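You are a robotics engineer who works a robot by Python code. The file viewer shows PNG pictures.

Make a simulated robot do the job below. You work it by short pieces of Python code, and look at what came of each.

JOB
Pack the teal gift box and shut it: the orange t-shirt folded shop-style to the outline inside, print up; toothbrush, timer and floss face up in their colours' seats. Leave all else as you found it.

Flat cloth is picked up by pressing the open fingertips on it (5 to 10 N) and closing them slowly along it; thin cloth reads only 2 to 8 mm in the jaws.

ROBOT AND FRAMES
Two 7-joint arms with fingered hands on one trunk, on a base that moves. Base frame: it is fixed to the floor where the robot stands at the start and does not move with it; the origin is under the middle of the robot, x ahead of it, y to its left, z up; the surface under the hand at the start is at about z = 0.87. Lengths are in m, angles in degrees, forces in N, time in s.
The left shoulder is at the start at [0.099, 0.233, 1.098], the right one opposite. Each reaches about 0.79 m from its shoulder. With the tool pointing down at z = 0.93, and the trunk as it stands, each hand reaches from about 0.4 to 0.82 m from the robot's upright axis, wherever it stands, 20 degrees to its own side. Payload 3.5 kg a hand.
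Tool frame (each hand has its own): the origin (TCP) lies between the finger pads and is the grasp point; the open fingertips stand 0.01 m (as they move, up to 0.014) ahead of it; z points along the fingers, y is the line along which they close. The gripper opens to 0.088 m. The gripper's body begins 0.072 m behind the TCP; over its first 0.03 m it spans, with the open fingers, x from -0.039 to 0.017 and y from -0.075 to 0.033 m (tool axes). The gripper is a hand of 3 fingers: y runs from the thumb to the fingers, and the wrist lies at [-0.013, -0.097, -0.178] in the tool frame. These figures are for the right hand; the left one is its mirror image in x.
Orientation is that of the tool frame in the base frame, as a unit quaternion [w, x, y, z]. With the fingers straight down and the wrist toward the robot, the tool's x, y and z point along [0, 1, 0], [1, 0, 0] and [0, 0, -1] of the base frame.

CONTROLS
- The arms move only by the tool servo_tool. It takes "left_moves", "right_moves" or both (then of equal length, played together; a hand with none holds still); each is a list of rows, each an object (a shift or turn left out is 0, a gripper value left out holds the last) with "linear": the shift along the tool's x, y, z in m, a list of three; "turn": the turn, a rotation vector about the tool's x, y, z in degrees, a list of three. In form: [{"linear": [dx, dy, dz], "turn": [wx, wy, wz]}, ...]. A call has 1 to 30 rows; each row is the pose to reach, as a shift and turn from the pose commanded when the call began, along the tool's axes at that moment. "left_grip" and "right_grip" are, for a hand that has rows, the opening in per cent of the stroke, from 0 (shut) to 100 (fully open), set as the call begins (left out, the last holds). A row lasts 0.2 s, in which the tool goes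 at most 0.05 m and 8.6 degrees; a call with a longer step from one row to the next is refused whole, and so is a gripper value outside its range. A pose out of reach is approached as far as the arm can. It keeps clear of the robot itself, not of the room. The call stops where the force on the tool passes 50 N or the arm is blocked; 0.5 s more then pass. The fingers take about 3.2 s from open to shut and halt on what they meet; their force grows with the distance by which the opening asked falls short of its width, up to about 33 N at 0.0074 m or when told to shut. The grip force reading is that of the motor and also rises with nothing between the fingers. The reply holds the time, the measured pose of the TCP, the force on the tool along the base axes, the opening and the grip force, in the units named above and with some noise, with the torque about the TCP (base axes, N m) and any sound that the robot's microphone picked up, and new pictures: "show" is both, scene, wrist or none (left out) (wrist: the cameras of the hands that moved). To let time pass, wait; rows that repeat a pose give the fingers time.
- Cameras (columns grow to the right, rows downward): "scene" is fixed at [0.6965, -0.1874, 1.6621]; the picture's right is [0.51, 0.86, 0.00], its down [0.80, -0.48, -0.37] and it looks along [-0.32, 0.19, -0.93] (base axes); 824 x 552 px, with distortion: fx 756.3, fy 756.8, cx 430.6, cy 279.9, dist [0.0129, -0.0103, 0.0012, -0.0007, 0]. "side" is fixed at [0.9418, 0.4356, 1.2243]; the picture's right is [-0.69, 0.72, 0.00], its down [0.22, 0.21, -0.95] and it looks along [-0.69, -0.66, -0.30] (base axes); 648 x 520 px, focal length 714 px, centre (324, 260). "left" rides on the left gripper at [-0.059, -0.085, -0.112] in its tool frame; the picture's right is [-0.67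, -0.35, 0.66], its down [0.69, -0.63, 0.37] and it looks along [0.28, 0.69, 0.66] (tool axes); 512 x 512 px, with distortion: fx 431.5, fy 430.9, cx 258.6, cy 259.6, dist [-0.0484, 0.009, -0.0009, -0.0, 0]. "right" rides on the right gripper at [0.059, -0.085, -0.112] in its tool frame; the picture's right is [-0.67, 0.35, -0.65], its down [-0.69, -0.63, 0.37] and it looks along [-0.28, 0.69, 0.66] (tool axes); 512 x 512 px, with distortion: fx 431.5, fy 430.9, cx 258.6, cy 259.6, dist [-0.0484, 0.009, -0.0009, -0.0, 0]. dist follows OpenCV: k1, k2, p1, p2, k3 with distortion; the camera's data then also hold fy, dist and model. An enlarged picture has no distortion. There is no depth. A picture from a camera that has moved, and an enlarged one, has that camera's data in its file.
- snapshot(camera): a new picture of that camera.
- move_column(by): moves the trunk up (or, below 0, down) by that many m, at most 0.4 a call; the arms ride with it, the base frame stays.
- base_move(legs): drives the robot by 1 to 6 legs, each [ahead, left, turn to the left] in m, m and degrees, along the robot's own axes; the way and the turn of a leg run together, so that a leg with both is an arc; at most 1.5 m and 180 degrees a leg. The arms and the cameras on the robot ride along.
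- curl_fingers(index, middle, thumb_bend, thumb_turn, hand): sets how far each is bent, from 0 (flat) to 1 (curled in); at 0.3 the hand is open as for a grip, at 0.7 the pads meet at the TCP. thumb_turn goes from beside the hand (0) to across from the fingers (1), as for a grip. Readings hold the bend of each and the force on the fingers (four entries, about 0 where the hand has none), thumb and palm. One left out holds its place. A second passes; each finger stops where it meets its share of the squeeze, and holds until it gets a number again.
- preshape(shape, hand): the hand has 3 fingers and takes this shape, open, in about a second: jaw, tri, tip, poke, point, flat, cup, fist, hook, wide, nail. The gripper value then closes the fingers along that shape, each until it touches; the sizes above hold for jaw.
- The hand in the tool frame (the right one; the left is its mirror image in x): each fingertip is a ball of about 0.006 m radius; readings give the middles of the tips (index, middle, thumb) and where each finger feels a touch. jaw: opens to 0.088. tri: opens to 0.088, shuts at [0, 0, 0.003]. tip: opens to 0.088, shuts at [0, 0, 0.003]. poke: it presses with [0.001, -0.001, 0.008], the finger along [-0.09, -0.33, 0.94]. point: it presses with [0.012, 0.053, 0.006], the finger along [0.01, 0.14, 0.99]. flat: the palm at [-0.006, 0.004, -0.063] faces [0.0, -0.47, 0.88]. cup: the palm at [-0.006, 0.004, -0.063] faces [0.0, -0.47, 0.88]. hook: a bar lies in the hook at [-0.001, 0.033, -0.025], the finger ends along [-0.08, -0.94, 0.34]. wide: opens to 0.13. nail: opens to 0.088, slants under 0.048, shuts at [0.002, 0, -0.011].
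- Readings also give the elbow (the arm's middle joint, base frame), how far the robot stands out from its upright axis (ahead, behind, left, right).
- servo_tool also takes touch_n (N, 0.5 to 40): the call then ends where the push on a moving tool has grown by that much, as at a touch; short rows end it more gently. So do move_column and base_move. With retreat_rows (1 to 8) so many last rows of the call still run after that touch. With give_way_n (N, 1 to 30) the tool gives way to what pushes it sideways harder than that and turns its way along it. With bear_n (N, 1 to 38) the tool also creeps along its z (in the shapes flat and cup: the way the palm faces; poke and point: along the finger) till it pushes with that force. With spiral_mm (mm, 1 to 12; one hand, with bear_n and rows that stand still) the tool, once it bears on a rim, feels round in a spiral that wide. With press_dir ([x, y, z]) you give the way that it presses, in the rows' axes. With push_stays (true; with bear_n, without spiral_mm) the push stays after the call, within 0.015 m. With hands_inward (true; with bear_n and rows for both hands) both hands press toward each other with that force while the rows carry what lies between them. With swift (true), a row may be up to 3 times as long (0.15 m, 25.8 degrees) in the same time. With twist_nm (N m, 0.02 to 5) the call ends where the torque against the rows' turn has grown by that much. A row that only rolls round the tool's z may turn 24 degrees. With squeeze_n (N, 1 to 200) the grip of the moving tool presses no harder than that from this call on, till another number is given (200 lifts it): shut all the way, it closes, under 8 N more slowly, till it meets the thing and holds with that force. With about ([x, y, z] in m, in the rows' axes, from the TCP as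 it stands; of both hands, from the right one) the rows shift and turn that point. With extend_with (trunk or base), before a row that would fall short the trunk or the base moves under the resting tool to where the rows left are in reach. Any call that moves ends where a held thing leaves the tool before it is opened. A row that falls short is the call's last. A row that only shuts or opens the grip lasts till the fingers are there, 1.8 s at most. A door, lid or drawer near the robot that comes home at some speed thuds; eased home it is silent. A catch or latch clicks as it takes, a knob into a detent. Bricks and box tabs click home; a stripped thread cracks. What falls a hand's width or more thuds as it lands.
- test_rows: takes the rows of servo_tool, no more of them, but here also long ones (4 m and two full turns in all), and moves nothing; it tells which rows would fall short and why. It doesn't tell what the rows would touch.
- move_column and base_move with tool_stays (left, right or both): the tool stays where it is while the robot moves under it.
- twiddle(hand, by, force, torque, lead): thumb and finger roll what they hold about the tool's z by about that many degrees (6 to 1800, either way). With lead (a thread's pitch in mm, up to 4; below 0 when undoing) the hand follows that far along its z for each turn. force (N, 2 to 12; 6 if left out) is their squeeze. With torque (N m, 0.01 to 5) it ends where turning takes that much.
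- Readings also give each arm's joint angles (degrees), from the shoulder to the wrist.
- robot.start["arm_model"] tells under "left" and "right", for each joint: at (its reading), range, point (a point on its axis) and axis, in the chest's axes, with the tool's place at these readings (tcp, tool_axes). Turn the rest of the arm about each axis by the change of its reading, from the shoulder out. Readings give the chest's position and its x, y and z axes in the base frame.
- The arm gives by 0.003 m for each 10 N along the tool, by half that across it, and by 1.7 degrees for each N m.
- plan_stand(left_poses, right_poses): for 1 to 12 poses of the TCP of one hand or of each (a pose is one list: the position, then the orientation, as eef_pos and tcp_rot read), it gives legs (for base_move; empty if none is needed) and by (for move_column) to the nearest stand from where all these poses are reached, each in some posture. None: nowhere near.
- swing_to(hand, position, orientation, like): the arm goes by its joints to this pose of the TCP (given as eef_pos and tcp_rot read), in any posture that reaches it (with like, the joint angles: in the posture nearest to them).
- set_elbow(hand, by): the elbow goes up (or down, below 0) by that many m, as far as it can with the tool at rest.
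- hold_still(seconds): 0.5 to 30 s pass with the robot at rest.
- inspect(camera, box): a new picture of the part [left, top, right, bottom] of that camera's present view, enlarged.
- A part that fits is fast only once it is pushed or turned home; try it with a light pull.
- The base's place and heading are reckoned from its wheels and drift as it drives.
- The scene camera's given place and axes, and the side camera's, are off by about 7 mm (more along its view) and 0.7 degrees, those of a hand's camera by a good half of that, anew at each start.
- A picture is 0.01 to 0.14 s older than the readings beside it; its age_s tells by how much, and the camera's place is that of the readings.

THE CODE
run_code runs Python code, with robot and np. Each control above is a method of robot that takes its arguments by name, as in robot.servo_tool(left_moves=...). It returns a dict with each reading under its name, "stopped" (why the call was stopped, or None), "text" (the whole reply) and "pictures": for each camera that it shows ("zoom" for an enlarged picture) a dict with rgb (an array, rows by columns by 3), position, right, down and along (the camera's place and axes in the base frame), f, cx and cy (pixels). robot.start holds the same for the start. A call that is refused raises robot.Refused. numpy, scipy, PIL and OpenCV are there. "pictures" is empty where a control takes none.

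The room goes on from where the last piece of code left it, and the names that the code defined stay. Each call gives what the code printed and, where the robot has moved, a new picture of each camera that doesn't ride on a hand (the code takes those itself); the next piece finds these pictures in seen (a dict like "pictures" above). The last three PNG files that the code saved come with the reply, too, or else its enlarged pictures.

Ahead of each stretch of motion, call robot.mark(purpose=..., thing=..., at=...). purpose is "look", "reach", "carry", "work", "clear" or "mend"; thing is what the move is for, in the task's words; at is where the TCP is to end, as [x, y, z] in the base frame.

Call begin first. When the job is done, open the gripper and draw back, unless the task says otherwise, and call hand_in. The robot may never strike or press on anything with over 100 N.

Request:
begin()

```text
The code runs in /workdir/runs/start0.
clock: 0.0
left_eef_pos: [0.4641, 0.1526, 1.0853]
left_tcp_rot: [-0.001, 0.706, 0.708, -0.001]
left_ft_force: [0.0, 0.0, 0.0]
left_wrist_torque: [0.0, 0.0, 0.0]
left_finger_gap: 0.0878
left_finger_force: 0.1
left_shape: jaw
left_bend: [0.3, 0.3, 0.3, 0.97]
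left_finger forces: [0.0, 0.0, 0.0, 0.1, 0.1, 0.0]
left_fingertips: [[-0.0045, 0.0494, 0.0023], [0.0091, 0.0497, 0.0035], [-0.0005, -0.0497, 0.0016]]
left_joint angles: [108.0, 73.2, -57.1, 125.5, 121.2, -115.3, 115.2]
left_elbow: [0.299, 0.437, 1.197]
right_eef_pos: [0.4239, -0.1967, 1.1331]
right_tcp_rot: [-0.001, 0.707, 0.707, -0.001]
right_ft_force: [0.0, 0.0, 0.0]
right_wrist_torque: [0.0, 0.0, 0.0]
right_finger_gap: 0.0876
right_finger_force: 0.0
right_shape: jaw
right_bend: [0.3, 0.3, 0.3, 0.97]
right_finger forces: [0.0, 0.1, 0.0, 0.0, 0.0, 0.1]
right_fingertips: [[0.0051, 0.0488, 0.0021], [-0.0091, 0.0499, 0.003], [-0.0001, -0.0499, 0.0014]]
right_joint angles: [117.8, 85.9, -58.7, 127.9, -122.3, 114.2, -146.8]
right_elbow: [0.238, -0.469, 1.226]
trunk travel left (down, up): [-0.166, 0.288]
robot x, y, heading: [0.0032, 0.0038, 0.2]
stands out: [0.53, 0.23, 0.5, 0.53]
chest position: [0.0393, -0.0002, 1.0853]
chest axes: [[0.9754, 0.0, -0.2206], [0.0, 1.0, 0.0002], [0.2206, -0.0002, 0.9754]]
at 0 s; pictures: scene, side
```

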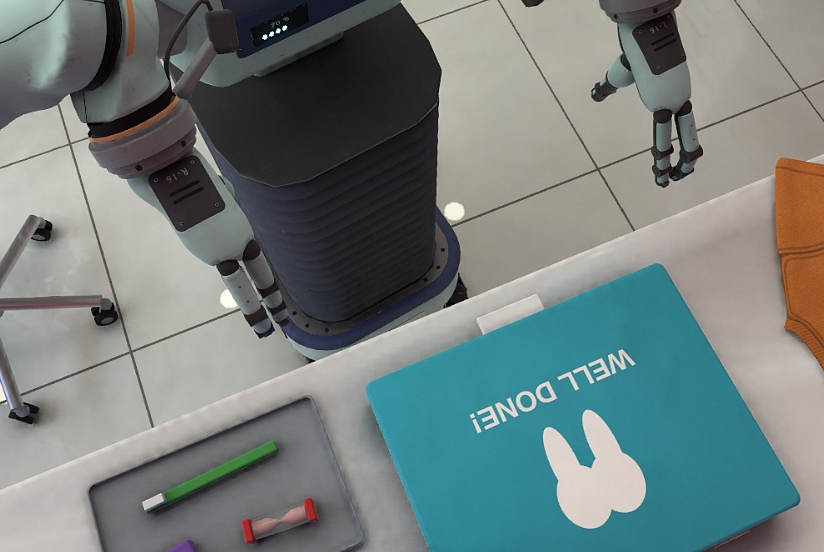

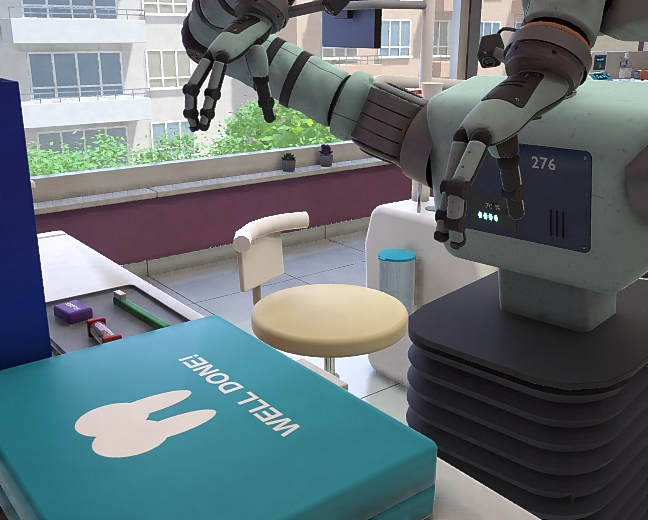

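```python
import numpy as np, cv2, json
from PIL import Image
print(robot.start.keys())
print(json.dumps(robot.start['arm_model'], default=lambda o: np.asarray(o).tolist()))
for k,v in robot.start['pictures'].items():
    print(k, {a:b for a,b in v.items() if a!='rgb'})
P={}
for c in ['left','right']:
    r=robot.snapshot(camera=c)
    P[c]=r['pictures'][c]
    print(c, {a:b for a,b in P[c].items() if a!='rgb'})
    Image.fromarray(P[c]['rgb']).resize((1024,1024),Image.BICUBIC).save(f'{c}0.png')
```

```text
dict_keys(['stopped', 'text', 'clock', 'left_eef_pos', 'left_tcp_rot', 'left_ft_force', 'left_wrist_torque', 'left_finger_gap', 'left_finger_force', 'left_shape', 'left_bend', 'left_finger forces', 'left_fingertips', 'left_joint angles', 'left_elbow', 'right_eef_pos', 'right_tcp_rot', 'right_ft_force', 'right_wrist_torque', 'right_finger_gap', 'right_finger_force', 'right_shape', 'right_bend', 'right_finger forces', 'right_fingertips', 'right_joint angles', 'right_elbow', 'trunk travel left (down, up)', 'robot x, y, heading', 'stands out', 'chest position', 'chest axes', 'pictures', 'arm_model'])
{"left": {"at": [108.0, 73.24, -57.12, 125.54, 121.24, -115.27, 115.25], "range": [[-66.0, 170.0], [-23.0, 147.0], [-147.0, 147.0], [2.0, 144.0], [-164.0, 164.0], [-164.0, 164.0], [-172.0, 172.0]], "point": [[0.0361, 0.1732, 0.0006], [0.055, 0.2329, 0.0255], [0.1028, 0.2999, 0.0627], [0.2287, 0.437, 0.1657], [0.258, 0.3544, 0.2048], [0.276, 0.1656, 0.2472], [0.3181, 0.1656, 0.2118]], "axis": [[0.001, -0.9554, -0.2954], [-0.3121, -0.2809, 0.9076], [-0.5297, -0.7415, -0.4117], [0.6903, -0.0949, -0.7173], [-0.093, 0.9715, -0.2181], [-0.8878, 0.3677, -0.277], [-0.7647, -0.0006, 0.6444]], "slides": [false, false, false, false, false, false, false], "tcp": [0.4101, 0.1529, 0.0955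], "tool_axes": [[-0.0016, 1.0, -0.001], [0.9749, 0.0018, 0.2229], [0.2229, -0.0006, -0.9748]]}, "right": {"at": [117.76, 85.95, -58.69, 127.87, -122.32, 114.19, -146.8], "range": [[-66.0, 170.0], [-23.0, 147.0], [-147.0, 147.0], [2.0, 144.0], [-164.0, 164.0], [-164.0, 164.0], [-172.0, 172.0]], "point": [[0.0361, -0.1728, 0.0006], [0.0536, -0.2316, 0.0286], [0.0825, -0.3075, 0.0681], [0.163, -0.4691, 0.1808], [0.1938, -0.3923, 0.2294], [0.2263, -0.209, 0.2852], [0.2683, -0.209, 0.2497]], "axis": [[-0.001, -0.9553, 0.2957], [0.4686, -0.2617, -0.8438], [0.3191, -0.8405, 0.4379], [-0.8284, -0.023, 0.5596], [0.1675, 0.9433, 0.2866], [0.0763, 0.7248, -0.6848], [0.7638, 0.0, -0.6454]], "slides": [false, false, false, false, false, false, false], "tcp": [0.3602, -0.1963, 0.1332], "tool_axes": [[0.0004, 1.0, 0.0004], [0.9751, -0.0004, 0.2216], [0.2216, 0.0003, -0.9751]]}}
scene {'position': array([ 0.6965, -0.1874,  1.6621]), 'right': array([0.5127, 0.8586, 0.    ]), 'down': array([ 0.7961, -0.4754, -0.3743]), 'along': array([-0.3214,  0.1919, -0.9273]), 'f': 756.3, 'cx': 430.6, 'cy': 279.9, 'fy': 756.8, 'dist': array([ 0.0129, -0.0103,  0.0012, -0.0007,  0.    ]), 'model': 'radial', 'age_s': 0.091}
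right {'position': array([ 0.3385, -0.1379,  1.2457]), 'right': array([ 0.35  , -0.6702,  0.6545]), 'down': array([-0.6307, -0.6852, -0.3643]), 'along': array([ 0.6926, -0.2853, -0.6624]), 'f': 431.5, 'cx': 258.6, 'cy': 259.6, 'fy': 430.9, 'dist': array([-0.0484,  0.009 , -0.0009, -0.    ,  0.    ]), 'model': 'radial', 'age_s': 0.025}
left {'position': array([0.379 , 0.0929, 1.1971]), 'right': array([-0.3481, -0.671 , -0.6546]), 'down': array([-0.6312,  0.6841, -0.3656]), 'along': array([ 0.6932,  0.286 , -0.6616]), 'f': 431.5, 'cx': 258.6, 'cy': 259.6, 'fy': 430.9, 'dist': array([-0.0484,  0.009 , -0.0009, -0.    ,  0.    ]), 'model': 'radial', 'age_s': 0.025}
side {'position': array([0.9418, 0.4356, 1.2243]), 'right': array([-0.6912,  0.7226,  0.    ]), 'down': array([ 0.2178,  0.2084, -0.9535]), 'along': array([-0.689 , -0.6591, -0.3015]), 'f': 714.3, 'cx': 324.0, 'cy': 260.0, 'age_s': 0.123}
left {'position': array([0.379 , 0.0929, 1.1971]), 'right': array([-0.3481, -0.671 , -0.6546]), 'down': array([-0.6312,  0.6841, -0.3656]), 'along': array([ 0.6932,  0.286 , -0.6616]), 'f': 431.5, 'cx': 258.6, 'cy': 259.6, 'fy': 430.9, 'dist': array([-0.0484,  0.009 , -0.0009, -0.    ,  0.    ]), 'model': 'radial', 'age_s': 0.025}
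right {'position': array([ 0.3385, -0.1379,  1.2457]), 'right': array([ 0.35  , -0.6702,  0.6545]), 'down': array([-0.6307, -0.6852, -0.3643]), 'along': array([ 0.6926, -0.2853, -0.6624]), 'f': 431.5, 'cx': 258.6, 'cy': 259.6, 'fy': 430.9, 'dist': array([-0.0484,  0.009 , -0.0009, -0.    ,  0.    ]), 'model': 'radial', 'age_s': 0.025}
at 0 s; pictures: left0.png, right0.png
```

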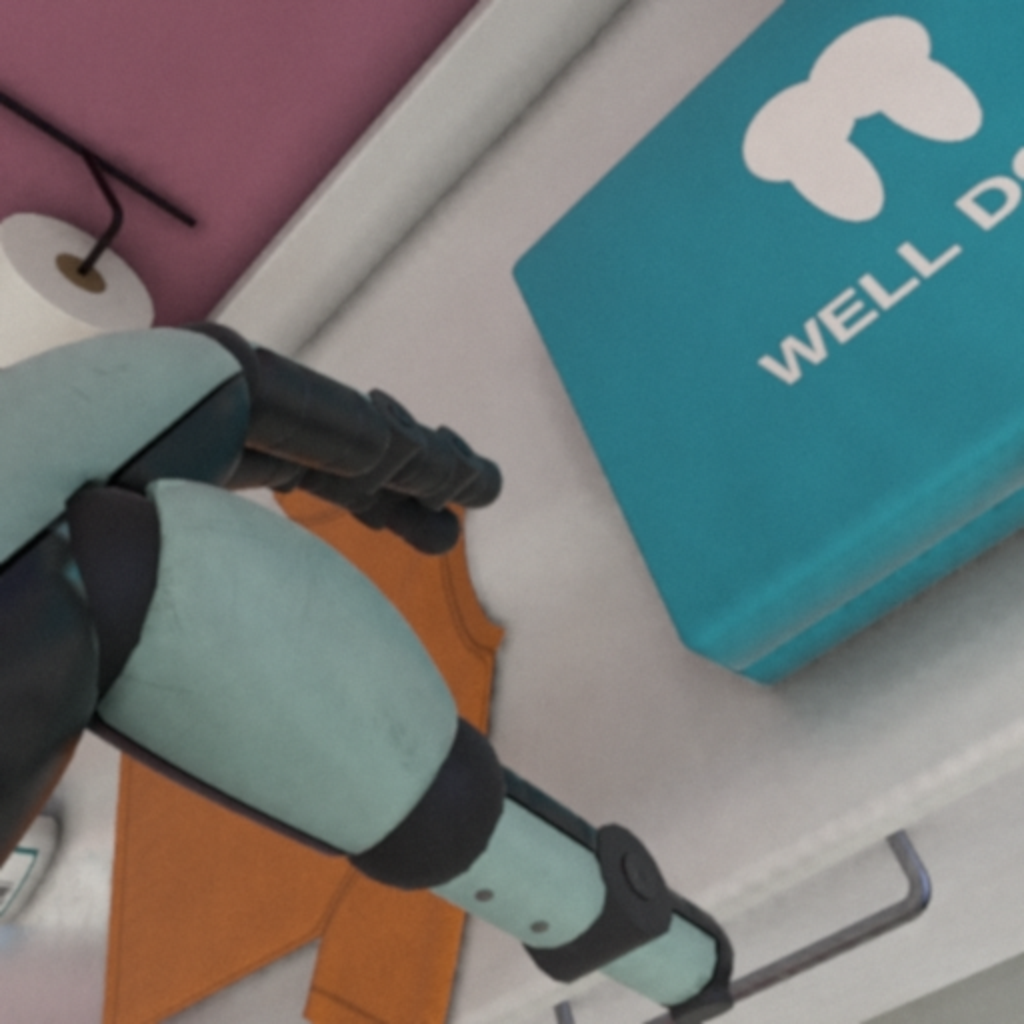

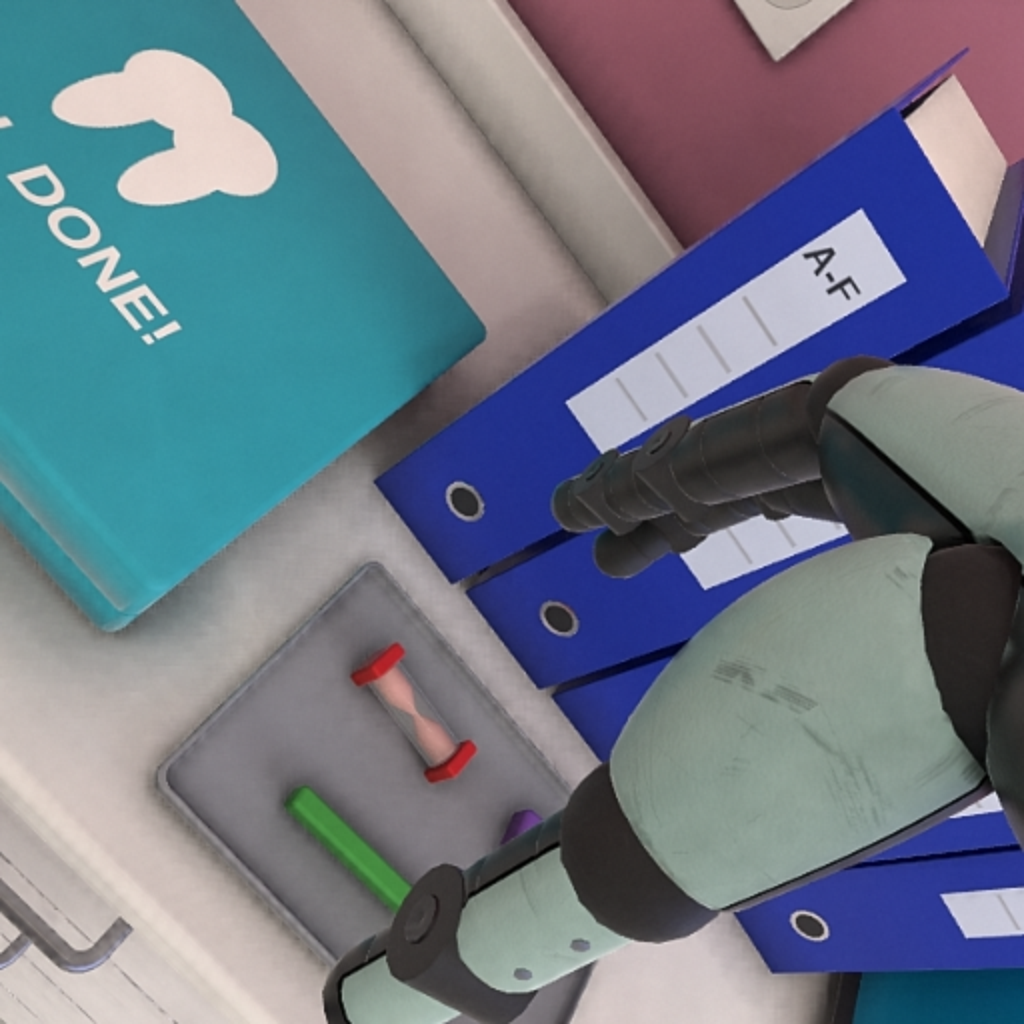

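```python
from scipy.spatial.transform import Rotation as Rot
def camR(p): return np.array([p['right'],p['down'],p['along']])
def camK(p): return np.array([[p['f'],0,p['cx']],[0,p.get('fy',p['f']),p['cy']],[0,0,1.]])
def camD(p):
    d=p.get('dist',None)
    return np.zeros(5) if d is None else np.asarray(d,float)
def proj(p,X):
    X=np.atleast_2d(np.asarray(X,float)); Y=(X-p['position'])@camR(p).T
    x=Y[:,0]/Y[:,2]; y=Y[:,1]/Y[:,2]; k1,k2,p1,p2,k3=camD(p); r2=x*x+y*y
    s=1+k1*r2+k2*r2**2+k3*r2**3
    xd=x*s+2*p1*x*y+p2*(r2+2*x*x); yd=y*s+p1*(r2+2*y*y)+2*p2*x*y
    K=camK(p); uv=np.c_[K[0,0]*xd+K[0,2],K[1,1]*yd+K[1,2]]
    uv[(Y[:,2]<=0)|(r2>1.6)]=-1e4
    return uv
def ray(p,uv):
    n=cv2.undistortPoints(np.array([[uv]],float),camK(p),camD(p))[0,0]
    d=camR(p).T@np.array([n[0],n[1],1]); return d/np.linalg.norm(d)
def onz(p,uv,z):
    d=ray(p,uv); return p['position']+d*(z-p['position'][2])/d[2]
def tri(*obs):
    A=np.zeros((3,3));b=np.zeros(3)
    for p,uv in obs:
        d=ray(p,uv); M=np.eye(3)-np.outer(d,d); A+=M; b+=M@p['position']
    X=np.linalg.solve(A,b)
    res=[np.linalg.norm(np.cross(ray(p,uv),X-p['position'])) for p,uv in obs]
    return X,np.round(res,4)
def ortho(p,z,x0,x1,y0,y1,s=1500,grid=0.05,name=None):
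    # picture up = +x, left = +y
    W=int((y1-y0)*s);H=int((x1-x0)*s)
    yy,xx=np.meshgrid(y1-(np.arange(W)+.5)/s,x1-(np.arange(H)+.5)/s)
    uv=proj(p,np.c_[xx.ravel(),yy.ravel(),np.full(xx.size,z)]).astype(np.float32)
    im=cv2.remap(np.ascontiguousarray(p['rgb']),uv[:,0].reshape(H,W),uv[:,1].reshape(H,W),cv2.INTER_CUBIC)
    if grid:
        ov=im.copy()
        for x in np.arange(np.ceil(x0/grid)*grid,x1,grid):
            r=int((x1-x)*s); cv2.line(ov,(0,r),(W,r),(255,255,0),1)
        for y in np.arange(np.ceil(y0/grid)*grid,y1,grid):
            c=int((y1-y)*s); cv2.line(ov,(c,0),(c,H),(255,255,0),1)
        im=cv2.addWeighted(ov,.35,im,.65,0)
        for x in np.arange(np.ceil(x0/grid)*grid,x1,grid):
            r=int((x1-x)*s); cv2.putText(im,f'{x:.2f}',(2,r-2),0,.42,(255,255,0),1,cv2.LINE_AA)
        for y in np.arange(np.ceil(y0/grid)*grid,y1,grid):
            c=int((y1-y)*s); cv2.putText(im,f'{y:.2f}',(c+2,12),0,.42,(255,255,0),1,cv2.LINE_AA)
    if name: Image.fromarray(im).save(name)
    return im
S0=robot.start['pictures']
np.set_printoptions(precision=4,suppress=True)
sc,sd,L,R=S0['scene'],S0['side'],P['left'],P['right']
print('front-left top',tri((sc,(660,263)),(sd,(436,444)),(L,(686/2,645/2))))
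print('front-right top',tri((sc,(366,385)),(sd,(212,316)),(R,(125/2,610/2))))
print('back-left top',tri((sc,(800,501)),(L,(513/2,270/2))))
print('timer',tri((sc,(280,521)),(sd,(103,332)),(R,(414/2,712/2))))
print('brush end',tri((sc,(274,446)),(R,(298/2,800/2))))
print('shirt collar',tri((sc,(785,328)),(L,(503/2,630/2))))
ortho(sc,0.87,0.35,0.95,-0.55,0.5,s=1100,name='o1.png')
ortho(L,0.87,0.35,1.0,-0.1,0.95,s=1100,name='o2.png')
ortho(R,0.87,0.35,1.0,-0.75,0.2,s=1100,name='o3.png')
```

```text
front-left top (array([0.5489, 0.1756, 0.9334]), array([0.0042, 0.0012, 0.0039]))
front-right top (array([ 0.4978, -0.1531,  0.9241]), array([0.0085, 0.007 , 0.0094]))
back-left top (array([0.8084, 0.1413, 0.9294]), array([0.0046, 0.0046]))
timer (array([ 0.5637, -0.2883,  0.8885]), array([0.0084, 0.0031, 0.0068]))
brush end (array([ 0.4958, -0.264 ,  0.873 ]), array([0.0071, 0.0071]))
shirt collar (array([0.6704, 0.2777, 0.8699]), array([0.0038, 0.0038]))
at 0 s; pictures: o1.png, o2.png, o3.png
```

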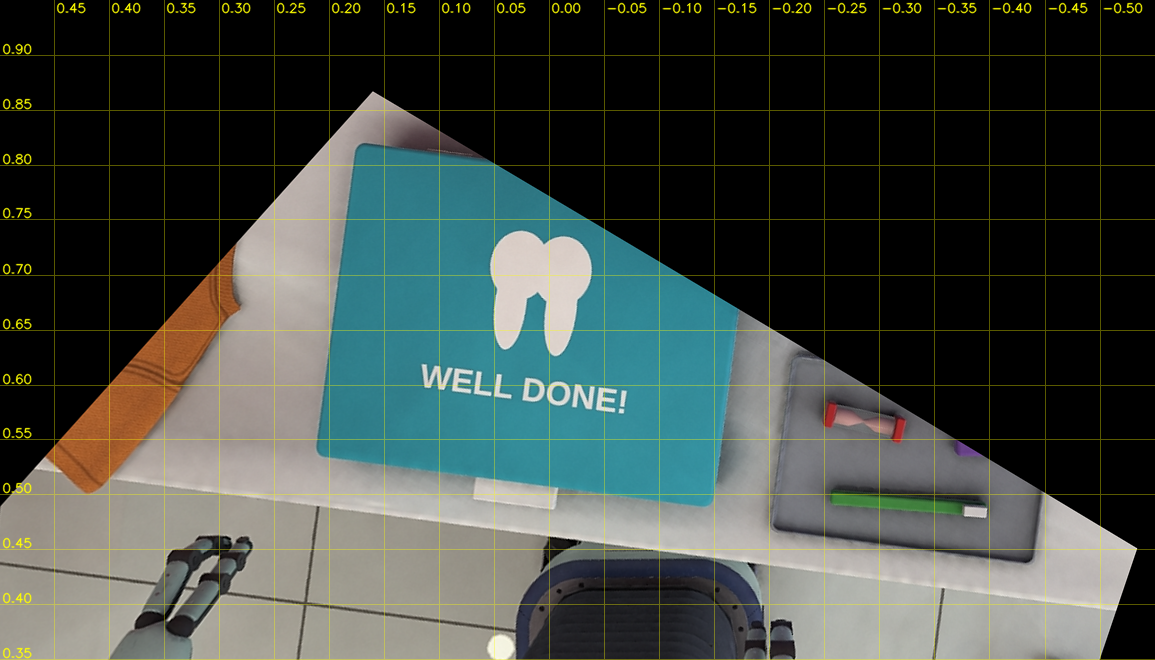

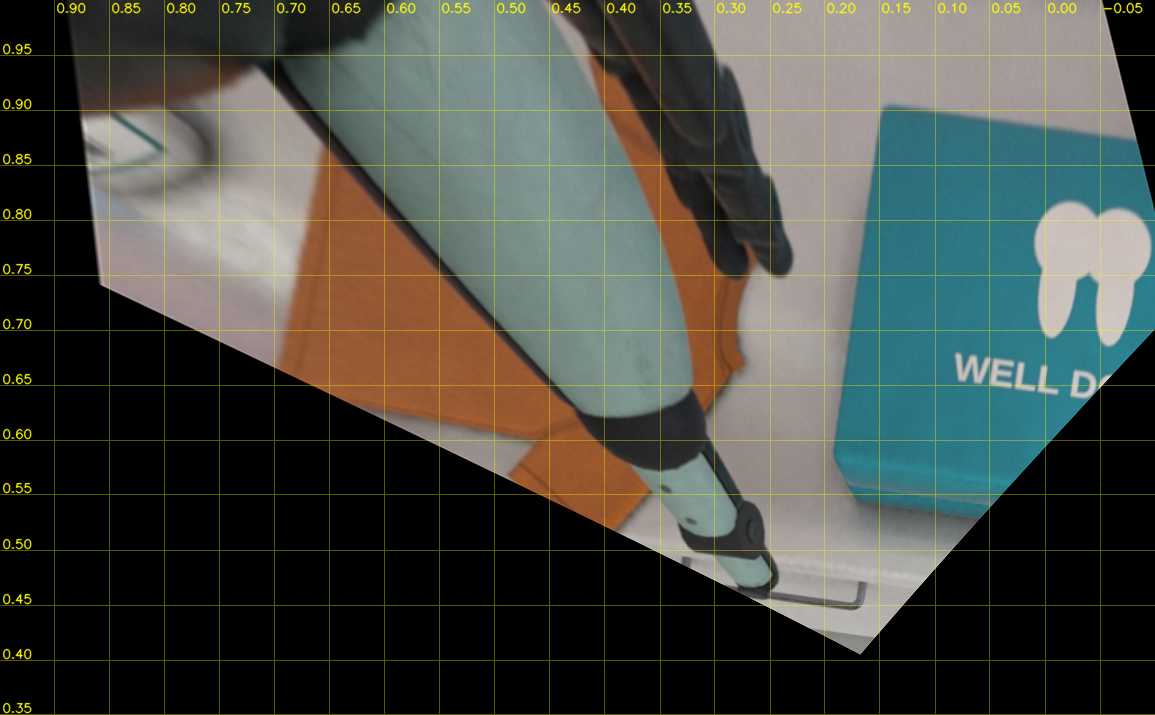

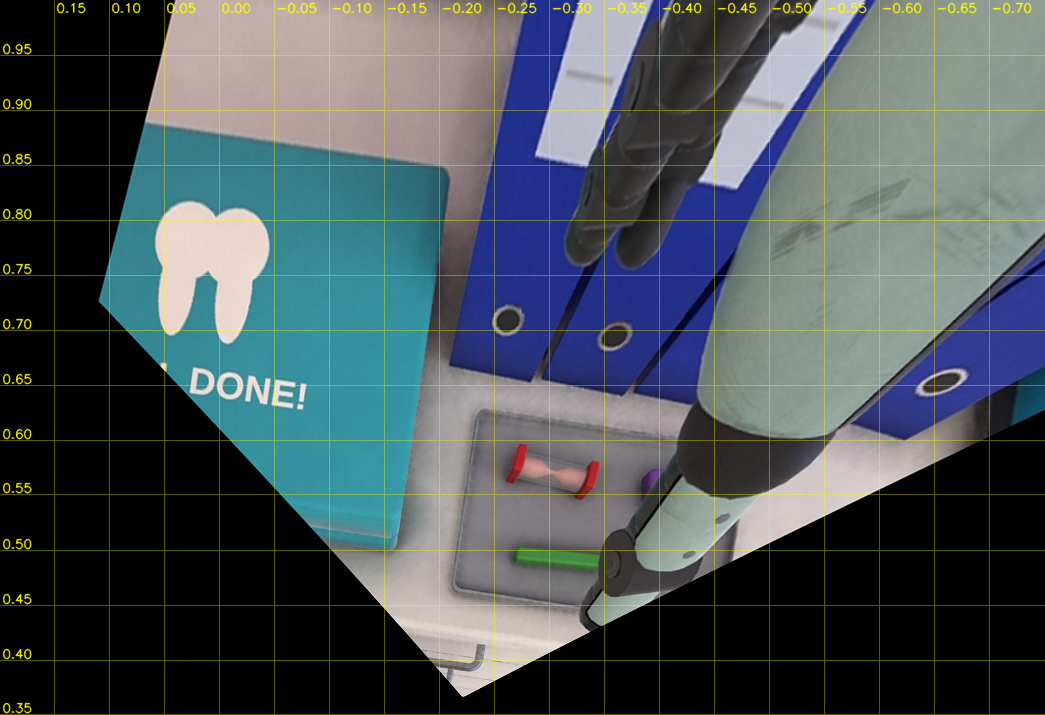

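```python
def zoom(cam,box,name=None):
    r=robot.inspect(camera=cam,box=box); p=r['pictures']['zoom']
    if name: Image.fromarray(p['rgb']).save(name)
    return p
Z1=zoom('scene',[430,250,600,390],'z1.png')
Z2=zoom('scene',[70,380,390,552],'z2.png')
Z3=zoom('side',[250,310,500,520],'z3.png')
for z in (Z1,Z2,Z3): print(z['rgb'].shape,{a:b for a,b in z.items() if a!='rgb'})
```

```text
(549, 824, 3) {'position': array([ 0.6965, -0.1874,  1.6621]), 'right': array([0.5127, 0.8586, 0.    ]), 'down': array([ 0.7961, -0.4754, -0.3743]), 'along': array([-0.3214,  0.1919, -0.9273]), 'f': 2969.8, 'cx': 80.5, 'cy': 117.5, 'age_s': 0.091}
(549, 824, 3) {'position': array([ 0.6965, -0.1874,  1.6621]), 'right': array([0.5127, 0.8586, 0.    ]), 'down': array([ 0.7961, -0.4754, -0.3743]), 'along': array([-0.3214,  0.1919, -0.9273]), 'f': 1955.2, 'cx': 928.5, 'cy': -190.9, 'age_s': 0.091}
(520, 648, 3) {'position': array([0.9418, 0.4356, 1.2243]), 'right': array([-0.6912,  0.7226,  0.    ]), 'down': array([ 0.2178,  0.2084, -0.9535]), 'along': array([-0.689 , -0.6591, -0.3015]), 'f': 1768.9, 'cx': 197.7, 'cy': -123.8, 'age_s': 0.123}
at 0 s; pictures: z1.png, z2.png, z3.png
```

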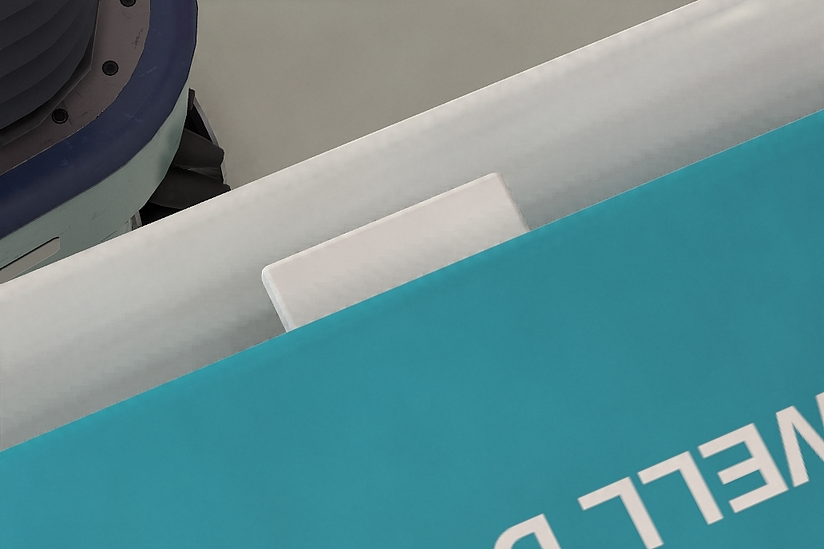

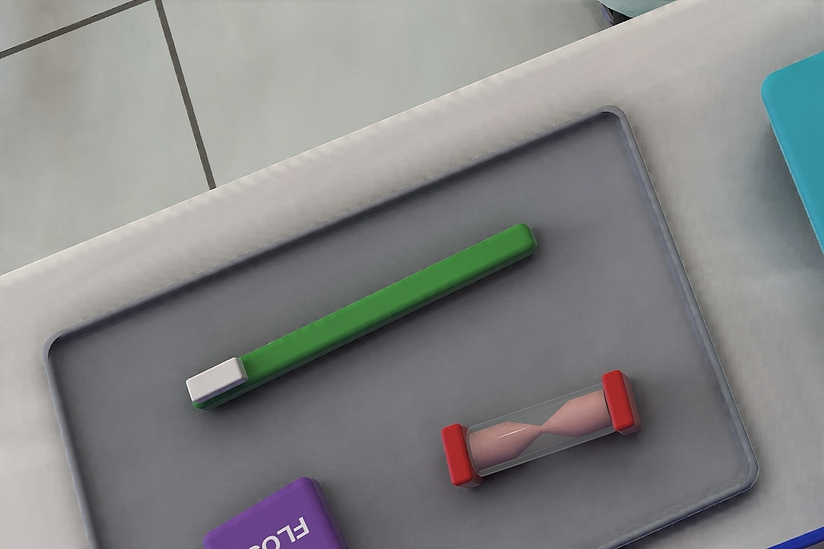

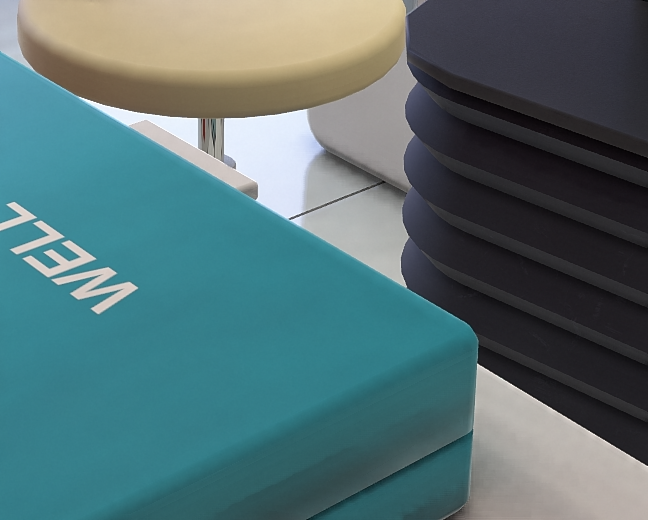

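```python
Z4=zoom('scene',[660,430,824,552],'z4.png')
Z5=zoom('side',[30,260,230,380],'z5.png')
Z6=zoom('left',[320,160,512,380],'z6.png')
```

```text
at 0 s; pictures: z4.png, z5.png, z6.png
```

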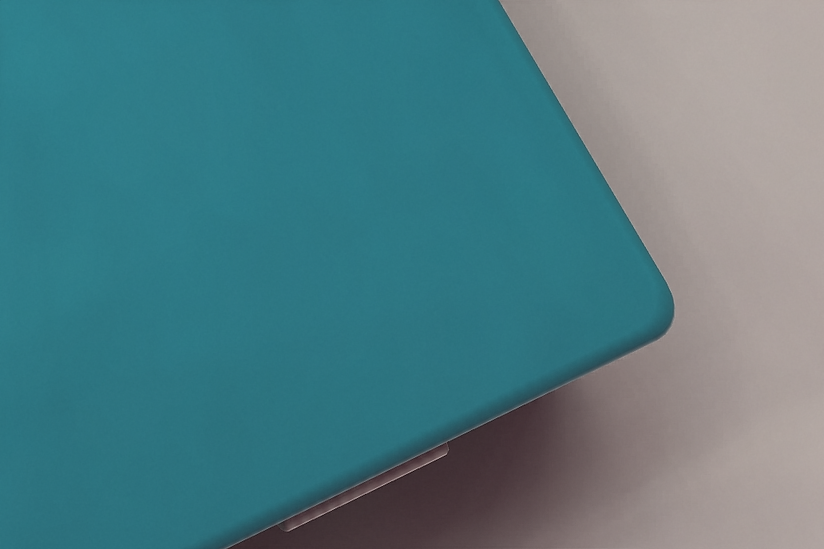

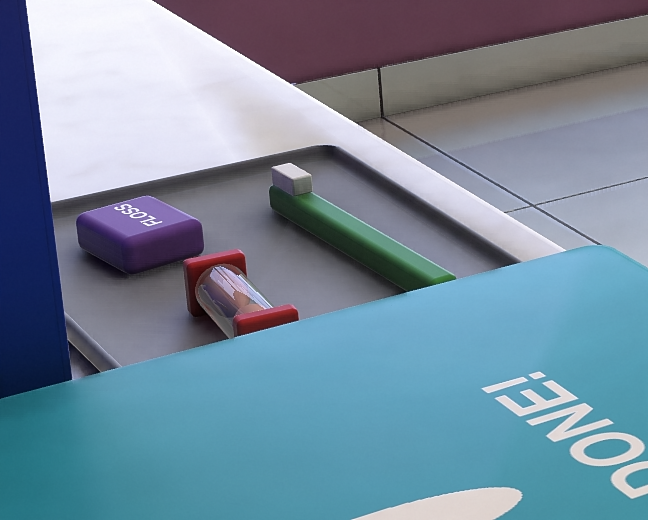

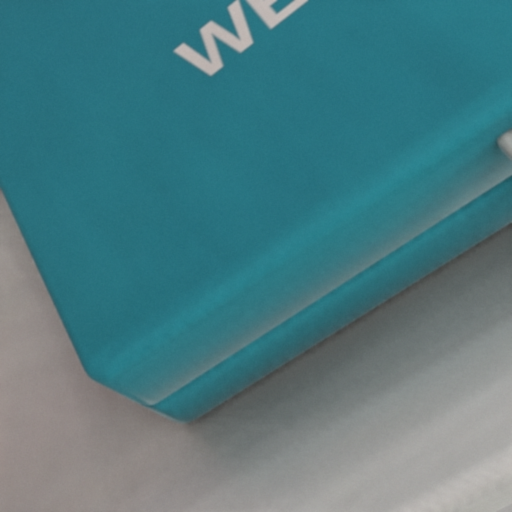

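```python
def qR(q): return Rot.from_quat([q[1],q[2],q[3],q[0]]).as_matrix()
def Rq(Rm):
    q=Rot.from_matrix(Rm).as_quat(); return [float(q[3]),float(q[0]),float(q[1]),float(q[2])]
def tips(r,h): return np.array(r[h+'_eef_pos'])+np.array(r[h+'_fingertips'])@qR(r[h+'_tcp_rot']).T
st=robot.start
def mark_tips(p,r,hands=('left','right')):
    im=p['rgb'].copy()
    for h in hands:
        for X in tips(r,h):
            u=proj(p,X)[0]; rad=0.006*p['f']/np.dot(X-p['position'],p['along'])
            if abs(u[0])<5000: cv2.circle(im,(int(u[0]*16),int(u[1]*16)),int(abs(rad)*16),(255,0,0),1,cv2.LINE_AA,4)
    return im
Za=zoom('scene',[570,60,750,200]); Zb=zoom('scene',[200,250,350,350])
Zc=zoom('side',[170,40,300,145]); Zd=zoom('side',[420,160,545,260])
Image.fromarray(np.hstack([mark_tips(Za,st),mark_tips(Zb,st)])).save('a.png')
Image.fromarray(np.hstack([mark_tips(Zc,st),mark_tips(Zd,st)])).save('b.png')
Ze=zoom('left',[180,200,280,300]); Zf=zoom('right',[250,210,350,310])
Image.fromarray(np.hstack([mark_tips(Ze,st,['left']),mark_tips(Zf,st,['right'])])).save('c.png')
for z,h in ((Za,'left'),(Zb,'right'),(Zc,'right'),(Zd,'left'),(Ze,'left'),(Zf,'right')): print(z['rgb'].shape,proj(z,tips(st,h)).round(1).tolist())
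```

```text
(549, 824, 3) [[385.7, 465.2], [433.7, 441.4], [141.3, 135.6]]
(549, 824, 3) [[393.1, 331.6], [303.6, 391.2], [51.3, -212.3]]
(520, 648, 3) [[168.2, 424.4], [124.7, 423.5], [491.8, 381.5]]
(520, 648, 3) [[123.3, 390.6], [202.7, 417.3], [499.4, 269.0]]
(512, 512, 3) [[292.8, 242.0], [197.7, 354.9], [821.8, 1429.7]]
(512, 512, 3) [[137.0, 182.0], [242.3, 292.7], [-382.4, 1373.9]]
at 0 s; pictures: a.png, b.png, c.png
```

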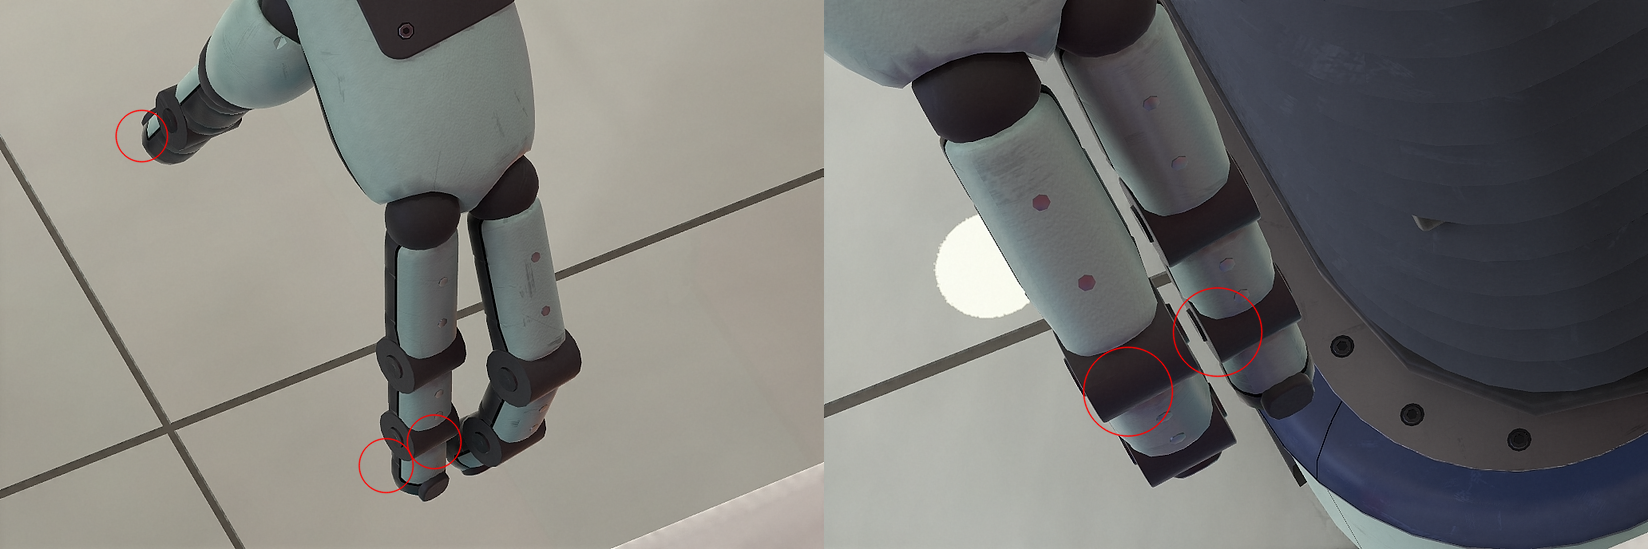

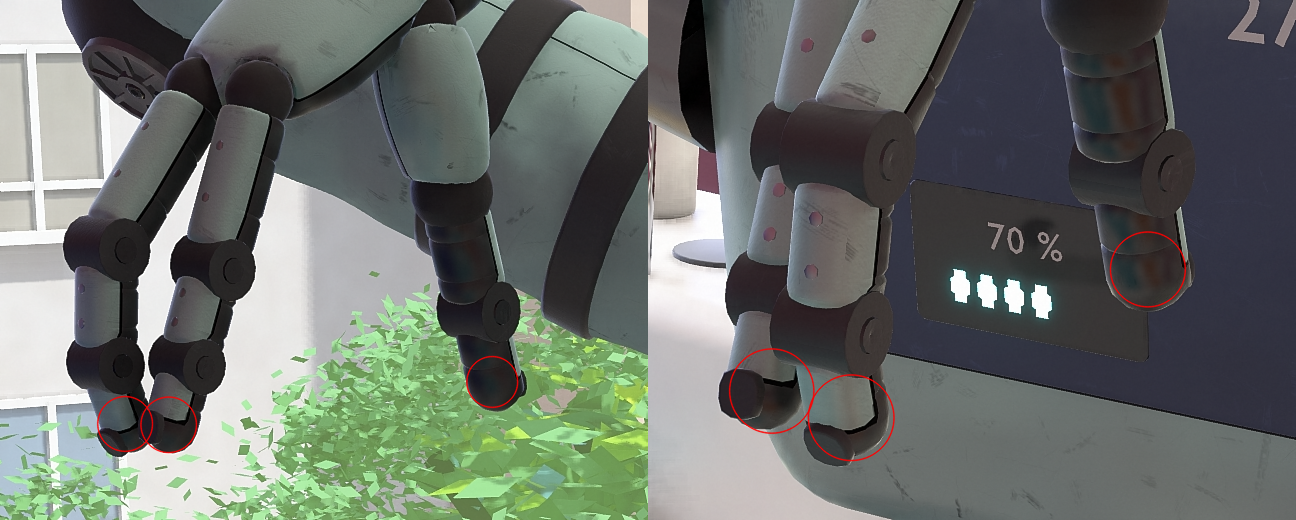

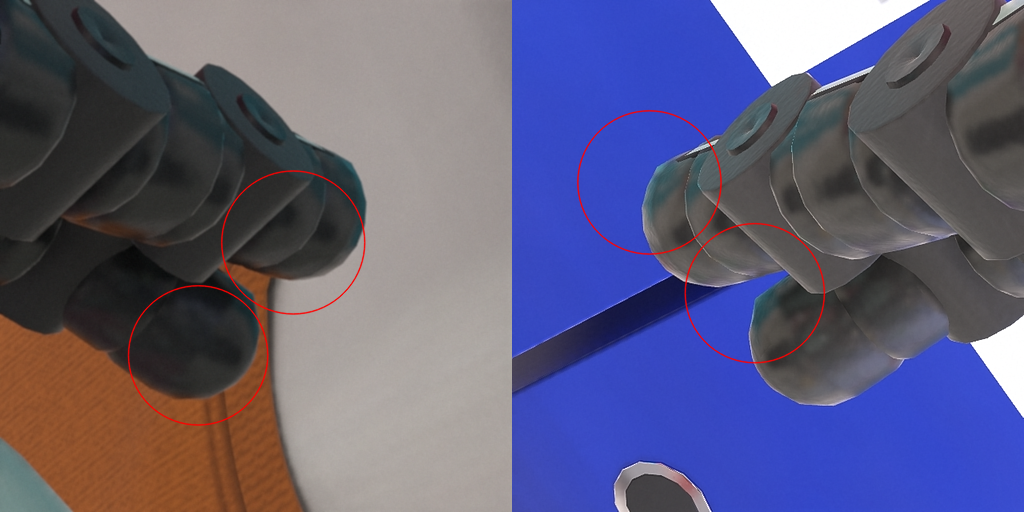

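```python
Lsc=zoom('scene',[450,330,680,540]); Lsd=zoom('side',[60,330,320,480]); Ll=zoom('left',[340,0,512,210]); Lr=zoom('right',[0,10,170,190])
Lsc2=zoom('scene',[340,240,824,552])
ims=[ortho(p,0.93,0.55,0.78,-0.11,0.14,s=2500,grid=0.05) for p in (Lsc,Lsd,Ll,Lr)]
Image.fromarray(np.vstack([np.hstack(ims[:2]),np.hstack(ims[2:])])).save('a.png')
```

```text
at 0 s; pictures: a.png
```

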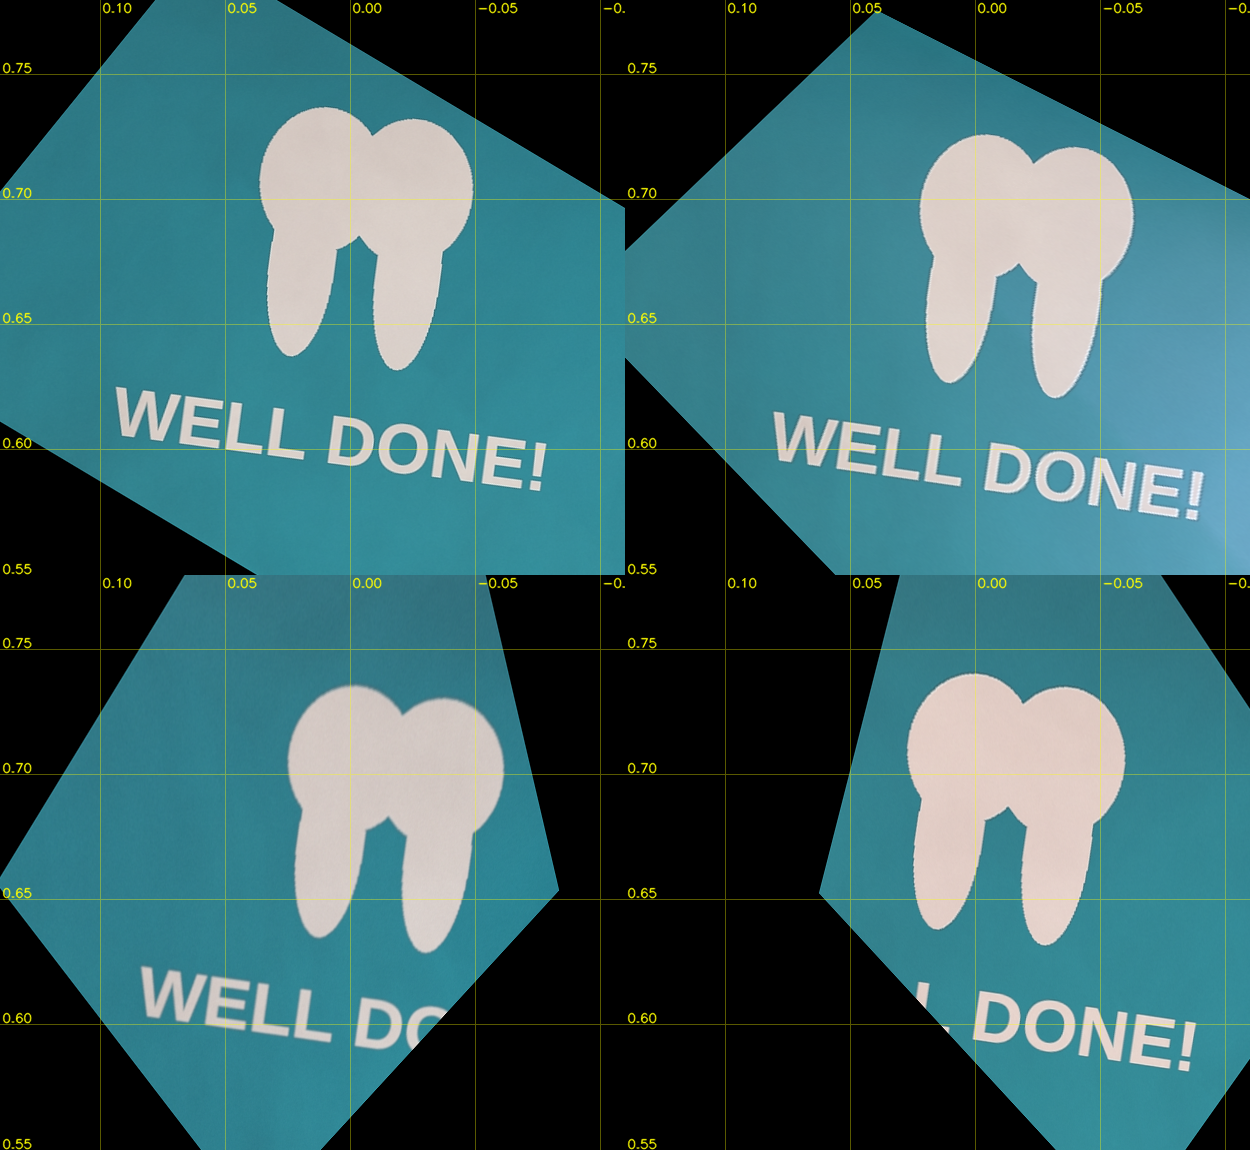

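```python
from scipy.optimize import least_squares
s=2500;x1=0.78;y1=0.14
oi=[ortho(p,0.93,0.55,0.78,-0.11,0.14,s=s,grid=0)[:,:,0].astype(np.float32) for p in (Lsc,Lsd,Ll,Lr)]
feat=[(372,135),(358,240),(291,345),(397,360),(135,412),(250,425),(345,442),(450,455),(525,467),(275,232),(442,250)]
OBS=[]  # (cam, pic, uv, point id or known xyz, sigma in rad)
names=['scene','side','left','right']; pics=[Lsc,Lsd,Ll,Lr]
for i,(u,v) in enumerate(feat):
    T=oi[0][v-28:v+28,u-28:u+28]
    for k in range(4):
        if k==0: uu,vv=u,v
        else:
            u0,v0=max(u-75,0),max(v-75,0)
            Sx=oi[k][v0:v+75,u0:u+75]; m=cv2.matchTemplate(Sx,T,cv2.TM_CCOEFF_NORMED); _,mx,_,l=cv2.minMaxLoc(m)
            if mx<0.93: continue
            uu,vv=u0+l[0]+28,v0+l[1]+28
        X=[x1-vv/s,y1-uu/s,0.93]
        OBS.append((names[k],pics[k],proj(pics[k],X)[0],f'lid{i}',0.0008))
        print(i,names[k],uu-u,vv-v,end=' | ')
    print()
tl,tr=tips(st,'left'),tips(st,'right')
for c,p,T,uvs,sg in [('scene',Za,tl,[(417,470),(466,447),(169,139)],.0015),('scene',Zb,tr,[(451,378),(356,437)],.002),('side',Zc,tr,[(171,426),(122,425),(493,383)],.001),('side',Zd,tl,[(114,391),(198,419),(499,269)],.0012),('left',Ze,tl,[(297,209),(192,331)],.003),('right',Zf,tr,[(202,217),(306,338)],.003)]:
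    for X,uv in zip(T,uvs): OBS.append((c,p,np.array(uv,float),X,sg))
# tray things
OBS+= [('scene',Z2,np.array([215,378.]),'bristle',.001),('side',Z5,np.array([291,171.]),'bristle',.001),
       ('scene',Z1,np.array([497,173.]),'tabL',.001),('side',Z3,np.array([258,184.]),'tabL',.001),
       ('scene',Z1,np.array([263,268.]),'tabR',.001),('side',Z3,np.array([146,121.]),'tabR',.001),
       ('scene',Z2,np.array([612,401.]),'capL',.0015),('side',Z5,np.array([266,312.]),'capL',.0015),('right',R,np.array([381/2,661/2]),'capL',.003),
       ('scene',Z2,np.array([457,455.]),'capR',.0015),('side',Z5,np.array([214,256.]),'capR',.0015),('right',R,np.array([453/2,757/2]),'capR',.003),
       ('scene',sc,np.array([785,328.]),'collar',.002),('left',L,np.array([504/2,629/2]),'collar',.003)]
COR={n:np.zeros(6) for n in names}
def cor(p,c,v=None):
    v=COR[c] if v is None else v
    q=dict(p); Rm=camR(p); R2=Rot.from_rotvec(v[3:]).as_matrix()@Rm
    q['position']=p['position']+Rm.T@v[:3]; q['right'],q['down'],q['along']=R2; return q
def BA(verbose=True):
    ids=sorted({o[3] for o in OBS if isinstance(o[3],str)})
    X0=[]
    for i in ids: X0.append(tri(*[(cor(o[1],o[0]),o[2]) for o in OBS if isinstance(o[3],str) and o[3]==i])[0])
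    nrm=[cv2.undistortPoints(np.array([[o[2]]],float),camK(o[1]),camD(o[1]))[0,0] for o in OBS]
    def f(x):
        cs={n:x[6*k:6*k+6] for k,n in enumerate(names)}; Xs=x[24:].reshape(-1,3); r=[]
        dR={n:Rot.from_rotvec(cs[n][3:]).as_matrix() for n in names}
        for o,n in zip(OBS,nrm):
            X=Xs[ids.index(o[3])] if isinstance(o[3],str) else o[3]
            Y=dR[o[0]]@(camR(o[1])@(X-o[1]['position'])-cs[o[0]][:3])
            r+=list((Y[:2]/Y[2]-n)/o[4])
        for n in names:
            k=1 if n in('scene','side') else .6
            r+=list(cs[n][:3]/(k*np.array([.004,.004,.007])))+list(cs[n][3:]/(k*np.radians(.45)))
        lz=[Xs[j,2] for j,i in enumerate(ids) if i.startswith('lid')]
        r+=list((np.array(lz)-np.mean(lz))/.0003)
        return np.array(r)
    so=least_squares(f,np.r_[np.concatenate([COR[n] for n in names]),np.ravel(X0)],loss='soft_l1',x_scale=.005)
    for k,n in enumerate(names): COR[n]=so.x[6*k:6*k+6]; print(n,(COR[n][:3]*1000).round(1),np.degrees(COR[n][3:]).round(2))
    r=f(so.x); print('rms',np.sqrt(np.mean(r**2)),'max',np.abs(r).max())
    return dict(zip(ids,so.x[24:].reshape(-1,3)))
PT=BA()
for k,v in PT.items(): print(k,v)
```

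```text
0 scene 0 0 | 0 side 36 28 | 0 left 30 4 | 0 right 26 -7 | 
1 scene 0 0 | 1 side 34 28 | 1 left 29 6 | 1 right 24 -4 | 
2 scene 0 0 | 2 side 33 27 | 2 left 28 7 | 2 right 21 -2 | 
3 scene 0 0 | 3 side 33 28 | 3 left 29 8 | 3 right 23 0 | 
4 scene 0 0 | 4 side 32 25 | 4 left 26 5 | 
5 scene 0 0 | 5 side 32 26 | 5 left 27 7 | 
6 scene 0 0 | 6 side 32 27 | 6 left 28 8 | 6 right 21 1 | 
7 scene 0 0 | 7 side 32 28 | 7 right 23 3 | 
8 scene 0 0 | 8 side 32 29 | 8 right 24 4 | 
9 scene 0 0 | 9 side 35 26 | 9 left 28 4 | 9 right 22 -6 | 
10 scene 0 0 | 10 side 35 28 | 10 left 30 7 | 10 right 25 -2 | 
scene [-5.4 -4.   3.1] [ 0.    0.17 -0.65]
side [ 0.4  0.7 -1.4] [-0.06 -0.01  0.14]
left [-0.4  2.7  2.7] [-0.13 -0.06  0.02]
right [-5.1 -3.1  2. ] [-0.    0.03  0.54]
rms 0.48380270207005316 max 2.107243184901435
bristle [ 0.4796 -0.385   0.8933]
capL [ 0.5655 -0.2592  0.8943]
capR [ 0.5524 -0.3182  0.8946]
collar [0.6653 0.2719 0.8719]
lid0 [ 0.7179 -0.0168  0.9331]
lid1 [ 0.6762 -0.0108  0.933 ]
lid10 [ 0.6719 -0.0441  0.933 ]
lid2 [0.6345 0.016  0.933 ]
lid3 [ 0.6283 -0.026   0.933 ]
lid4 [0.6089 0.0781 0.9331]
lid5 [0.6032 0.0325 0.933 ]
lid6 [ 0.596  -0.0051  0.933 ]
lid7 [ 0.5905 -0.0467  0.933 ]
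lid8 [ 0.5856 -0.0764  0.9331]
lid9 [0.6799 0.0221 0.933 ]
tabL [0.5034 0.048  0.9208]
tabR [ 0.4938 -0.0199  0.9207]
at 0 s; pictures: none, as the robot has not moved
```

```python
csc,csd,cL,cR=cor(sc,'scene'),cor(sd,'side'),cor(L,'left'),cor(R,'right')
a=ortho(csc,0.932,0.45,0.85,-0.22,0.22,s=1800); b=ortho(cR,0.932,0.45,0.85,-0.22,0.22,s=1800)
Image.fromarray(np.hstack([a,b])).save('a.png')
ortho(cL,0.932,0.45,0.85,-0.22,0.22,s=1800,name='b.png')
z3=cor(Z3,'side'); z6=cor(Z6,'left'); z4=cor(Z4,'scene')
print('seam FL',tri((z3,(472,431)),(z6,(150,404))))
print('bottom FL',tri((z3,(468,503)),(z6,(188,421))))
def onplane(p,uv,P0,n):
    d=ray(p,uv); return p['position']+d*np.dot(np.array(P0)-p['position'],n)/np.dot(d,n)
print('tab under',onplane(z3,(258,197),PT['tabL'],[1,1,0]))
for z in (0.895,0.905): print('hinge',onz(z4,(448,455),z),onz(z4,(288,531),z))
print('upstand foot',onz(cL,(300/2,358/2),0.87),onz(cL,(625/2,5/2),0.87),onz(cR,(385/2,0),0.87),onz(cR,(608/2,303/2),0.87))
print('binder foot',onz(cR,(375/2,482/2),0.87),onz(cR,(452/2,583/2),0.87))
B0=onz(cR,(375/2,482/2),0.87)
print('binder top',onplane(cR,(895/2,108/2),B0,[np.cos(.13),-np.sin(.13),0]),onplane(cR,(1008/2,290/2),B0,[np.cos(.13),-np.sin(.13),0]))
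print('counter edge',onz(csc,(0,490),.87),onz(csc,(770,178),.87))
```

```text
seam FL (array([0.544 , 0.1734, 0.8963]), array([0.0003, 0.0003]))
bottom FL (array([0.5438, 0.1728, 0.8697]), array([0.0007, 0.0007]))
tab under [0.5033 0.048  0.9155]
hinge [0.8042 0.0928 0.895 ] [0.7984 0.0541 0.895 ]
hinge [0.8027 0.0891 0.905 ] [0.797  0.0509 0.905 ]
upstand foot [1.0634 0.3426 0.87  ] [ 1.0208 -0.0388  0.87  ] [1.0363 0.032  0.87  ] [ 0.9967 -0.2669  0.87  ]
binder foot [ 0.6655 -0.2046  0.87  ] [ 0.6518 -0.277   0.87  ]
binder top [ 0.6658 -0.202   1.1871] [ 0.6562 -0.2757  1.1874]
counter edge [ 0.3815 -0.519   0.87  ] [0.5135 0.3833 0.87  ]
at 0 s; pictures: a.png, b.png
```

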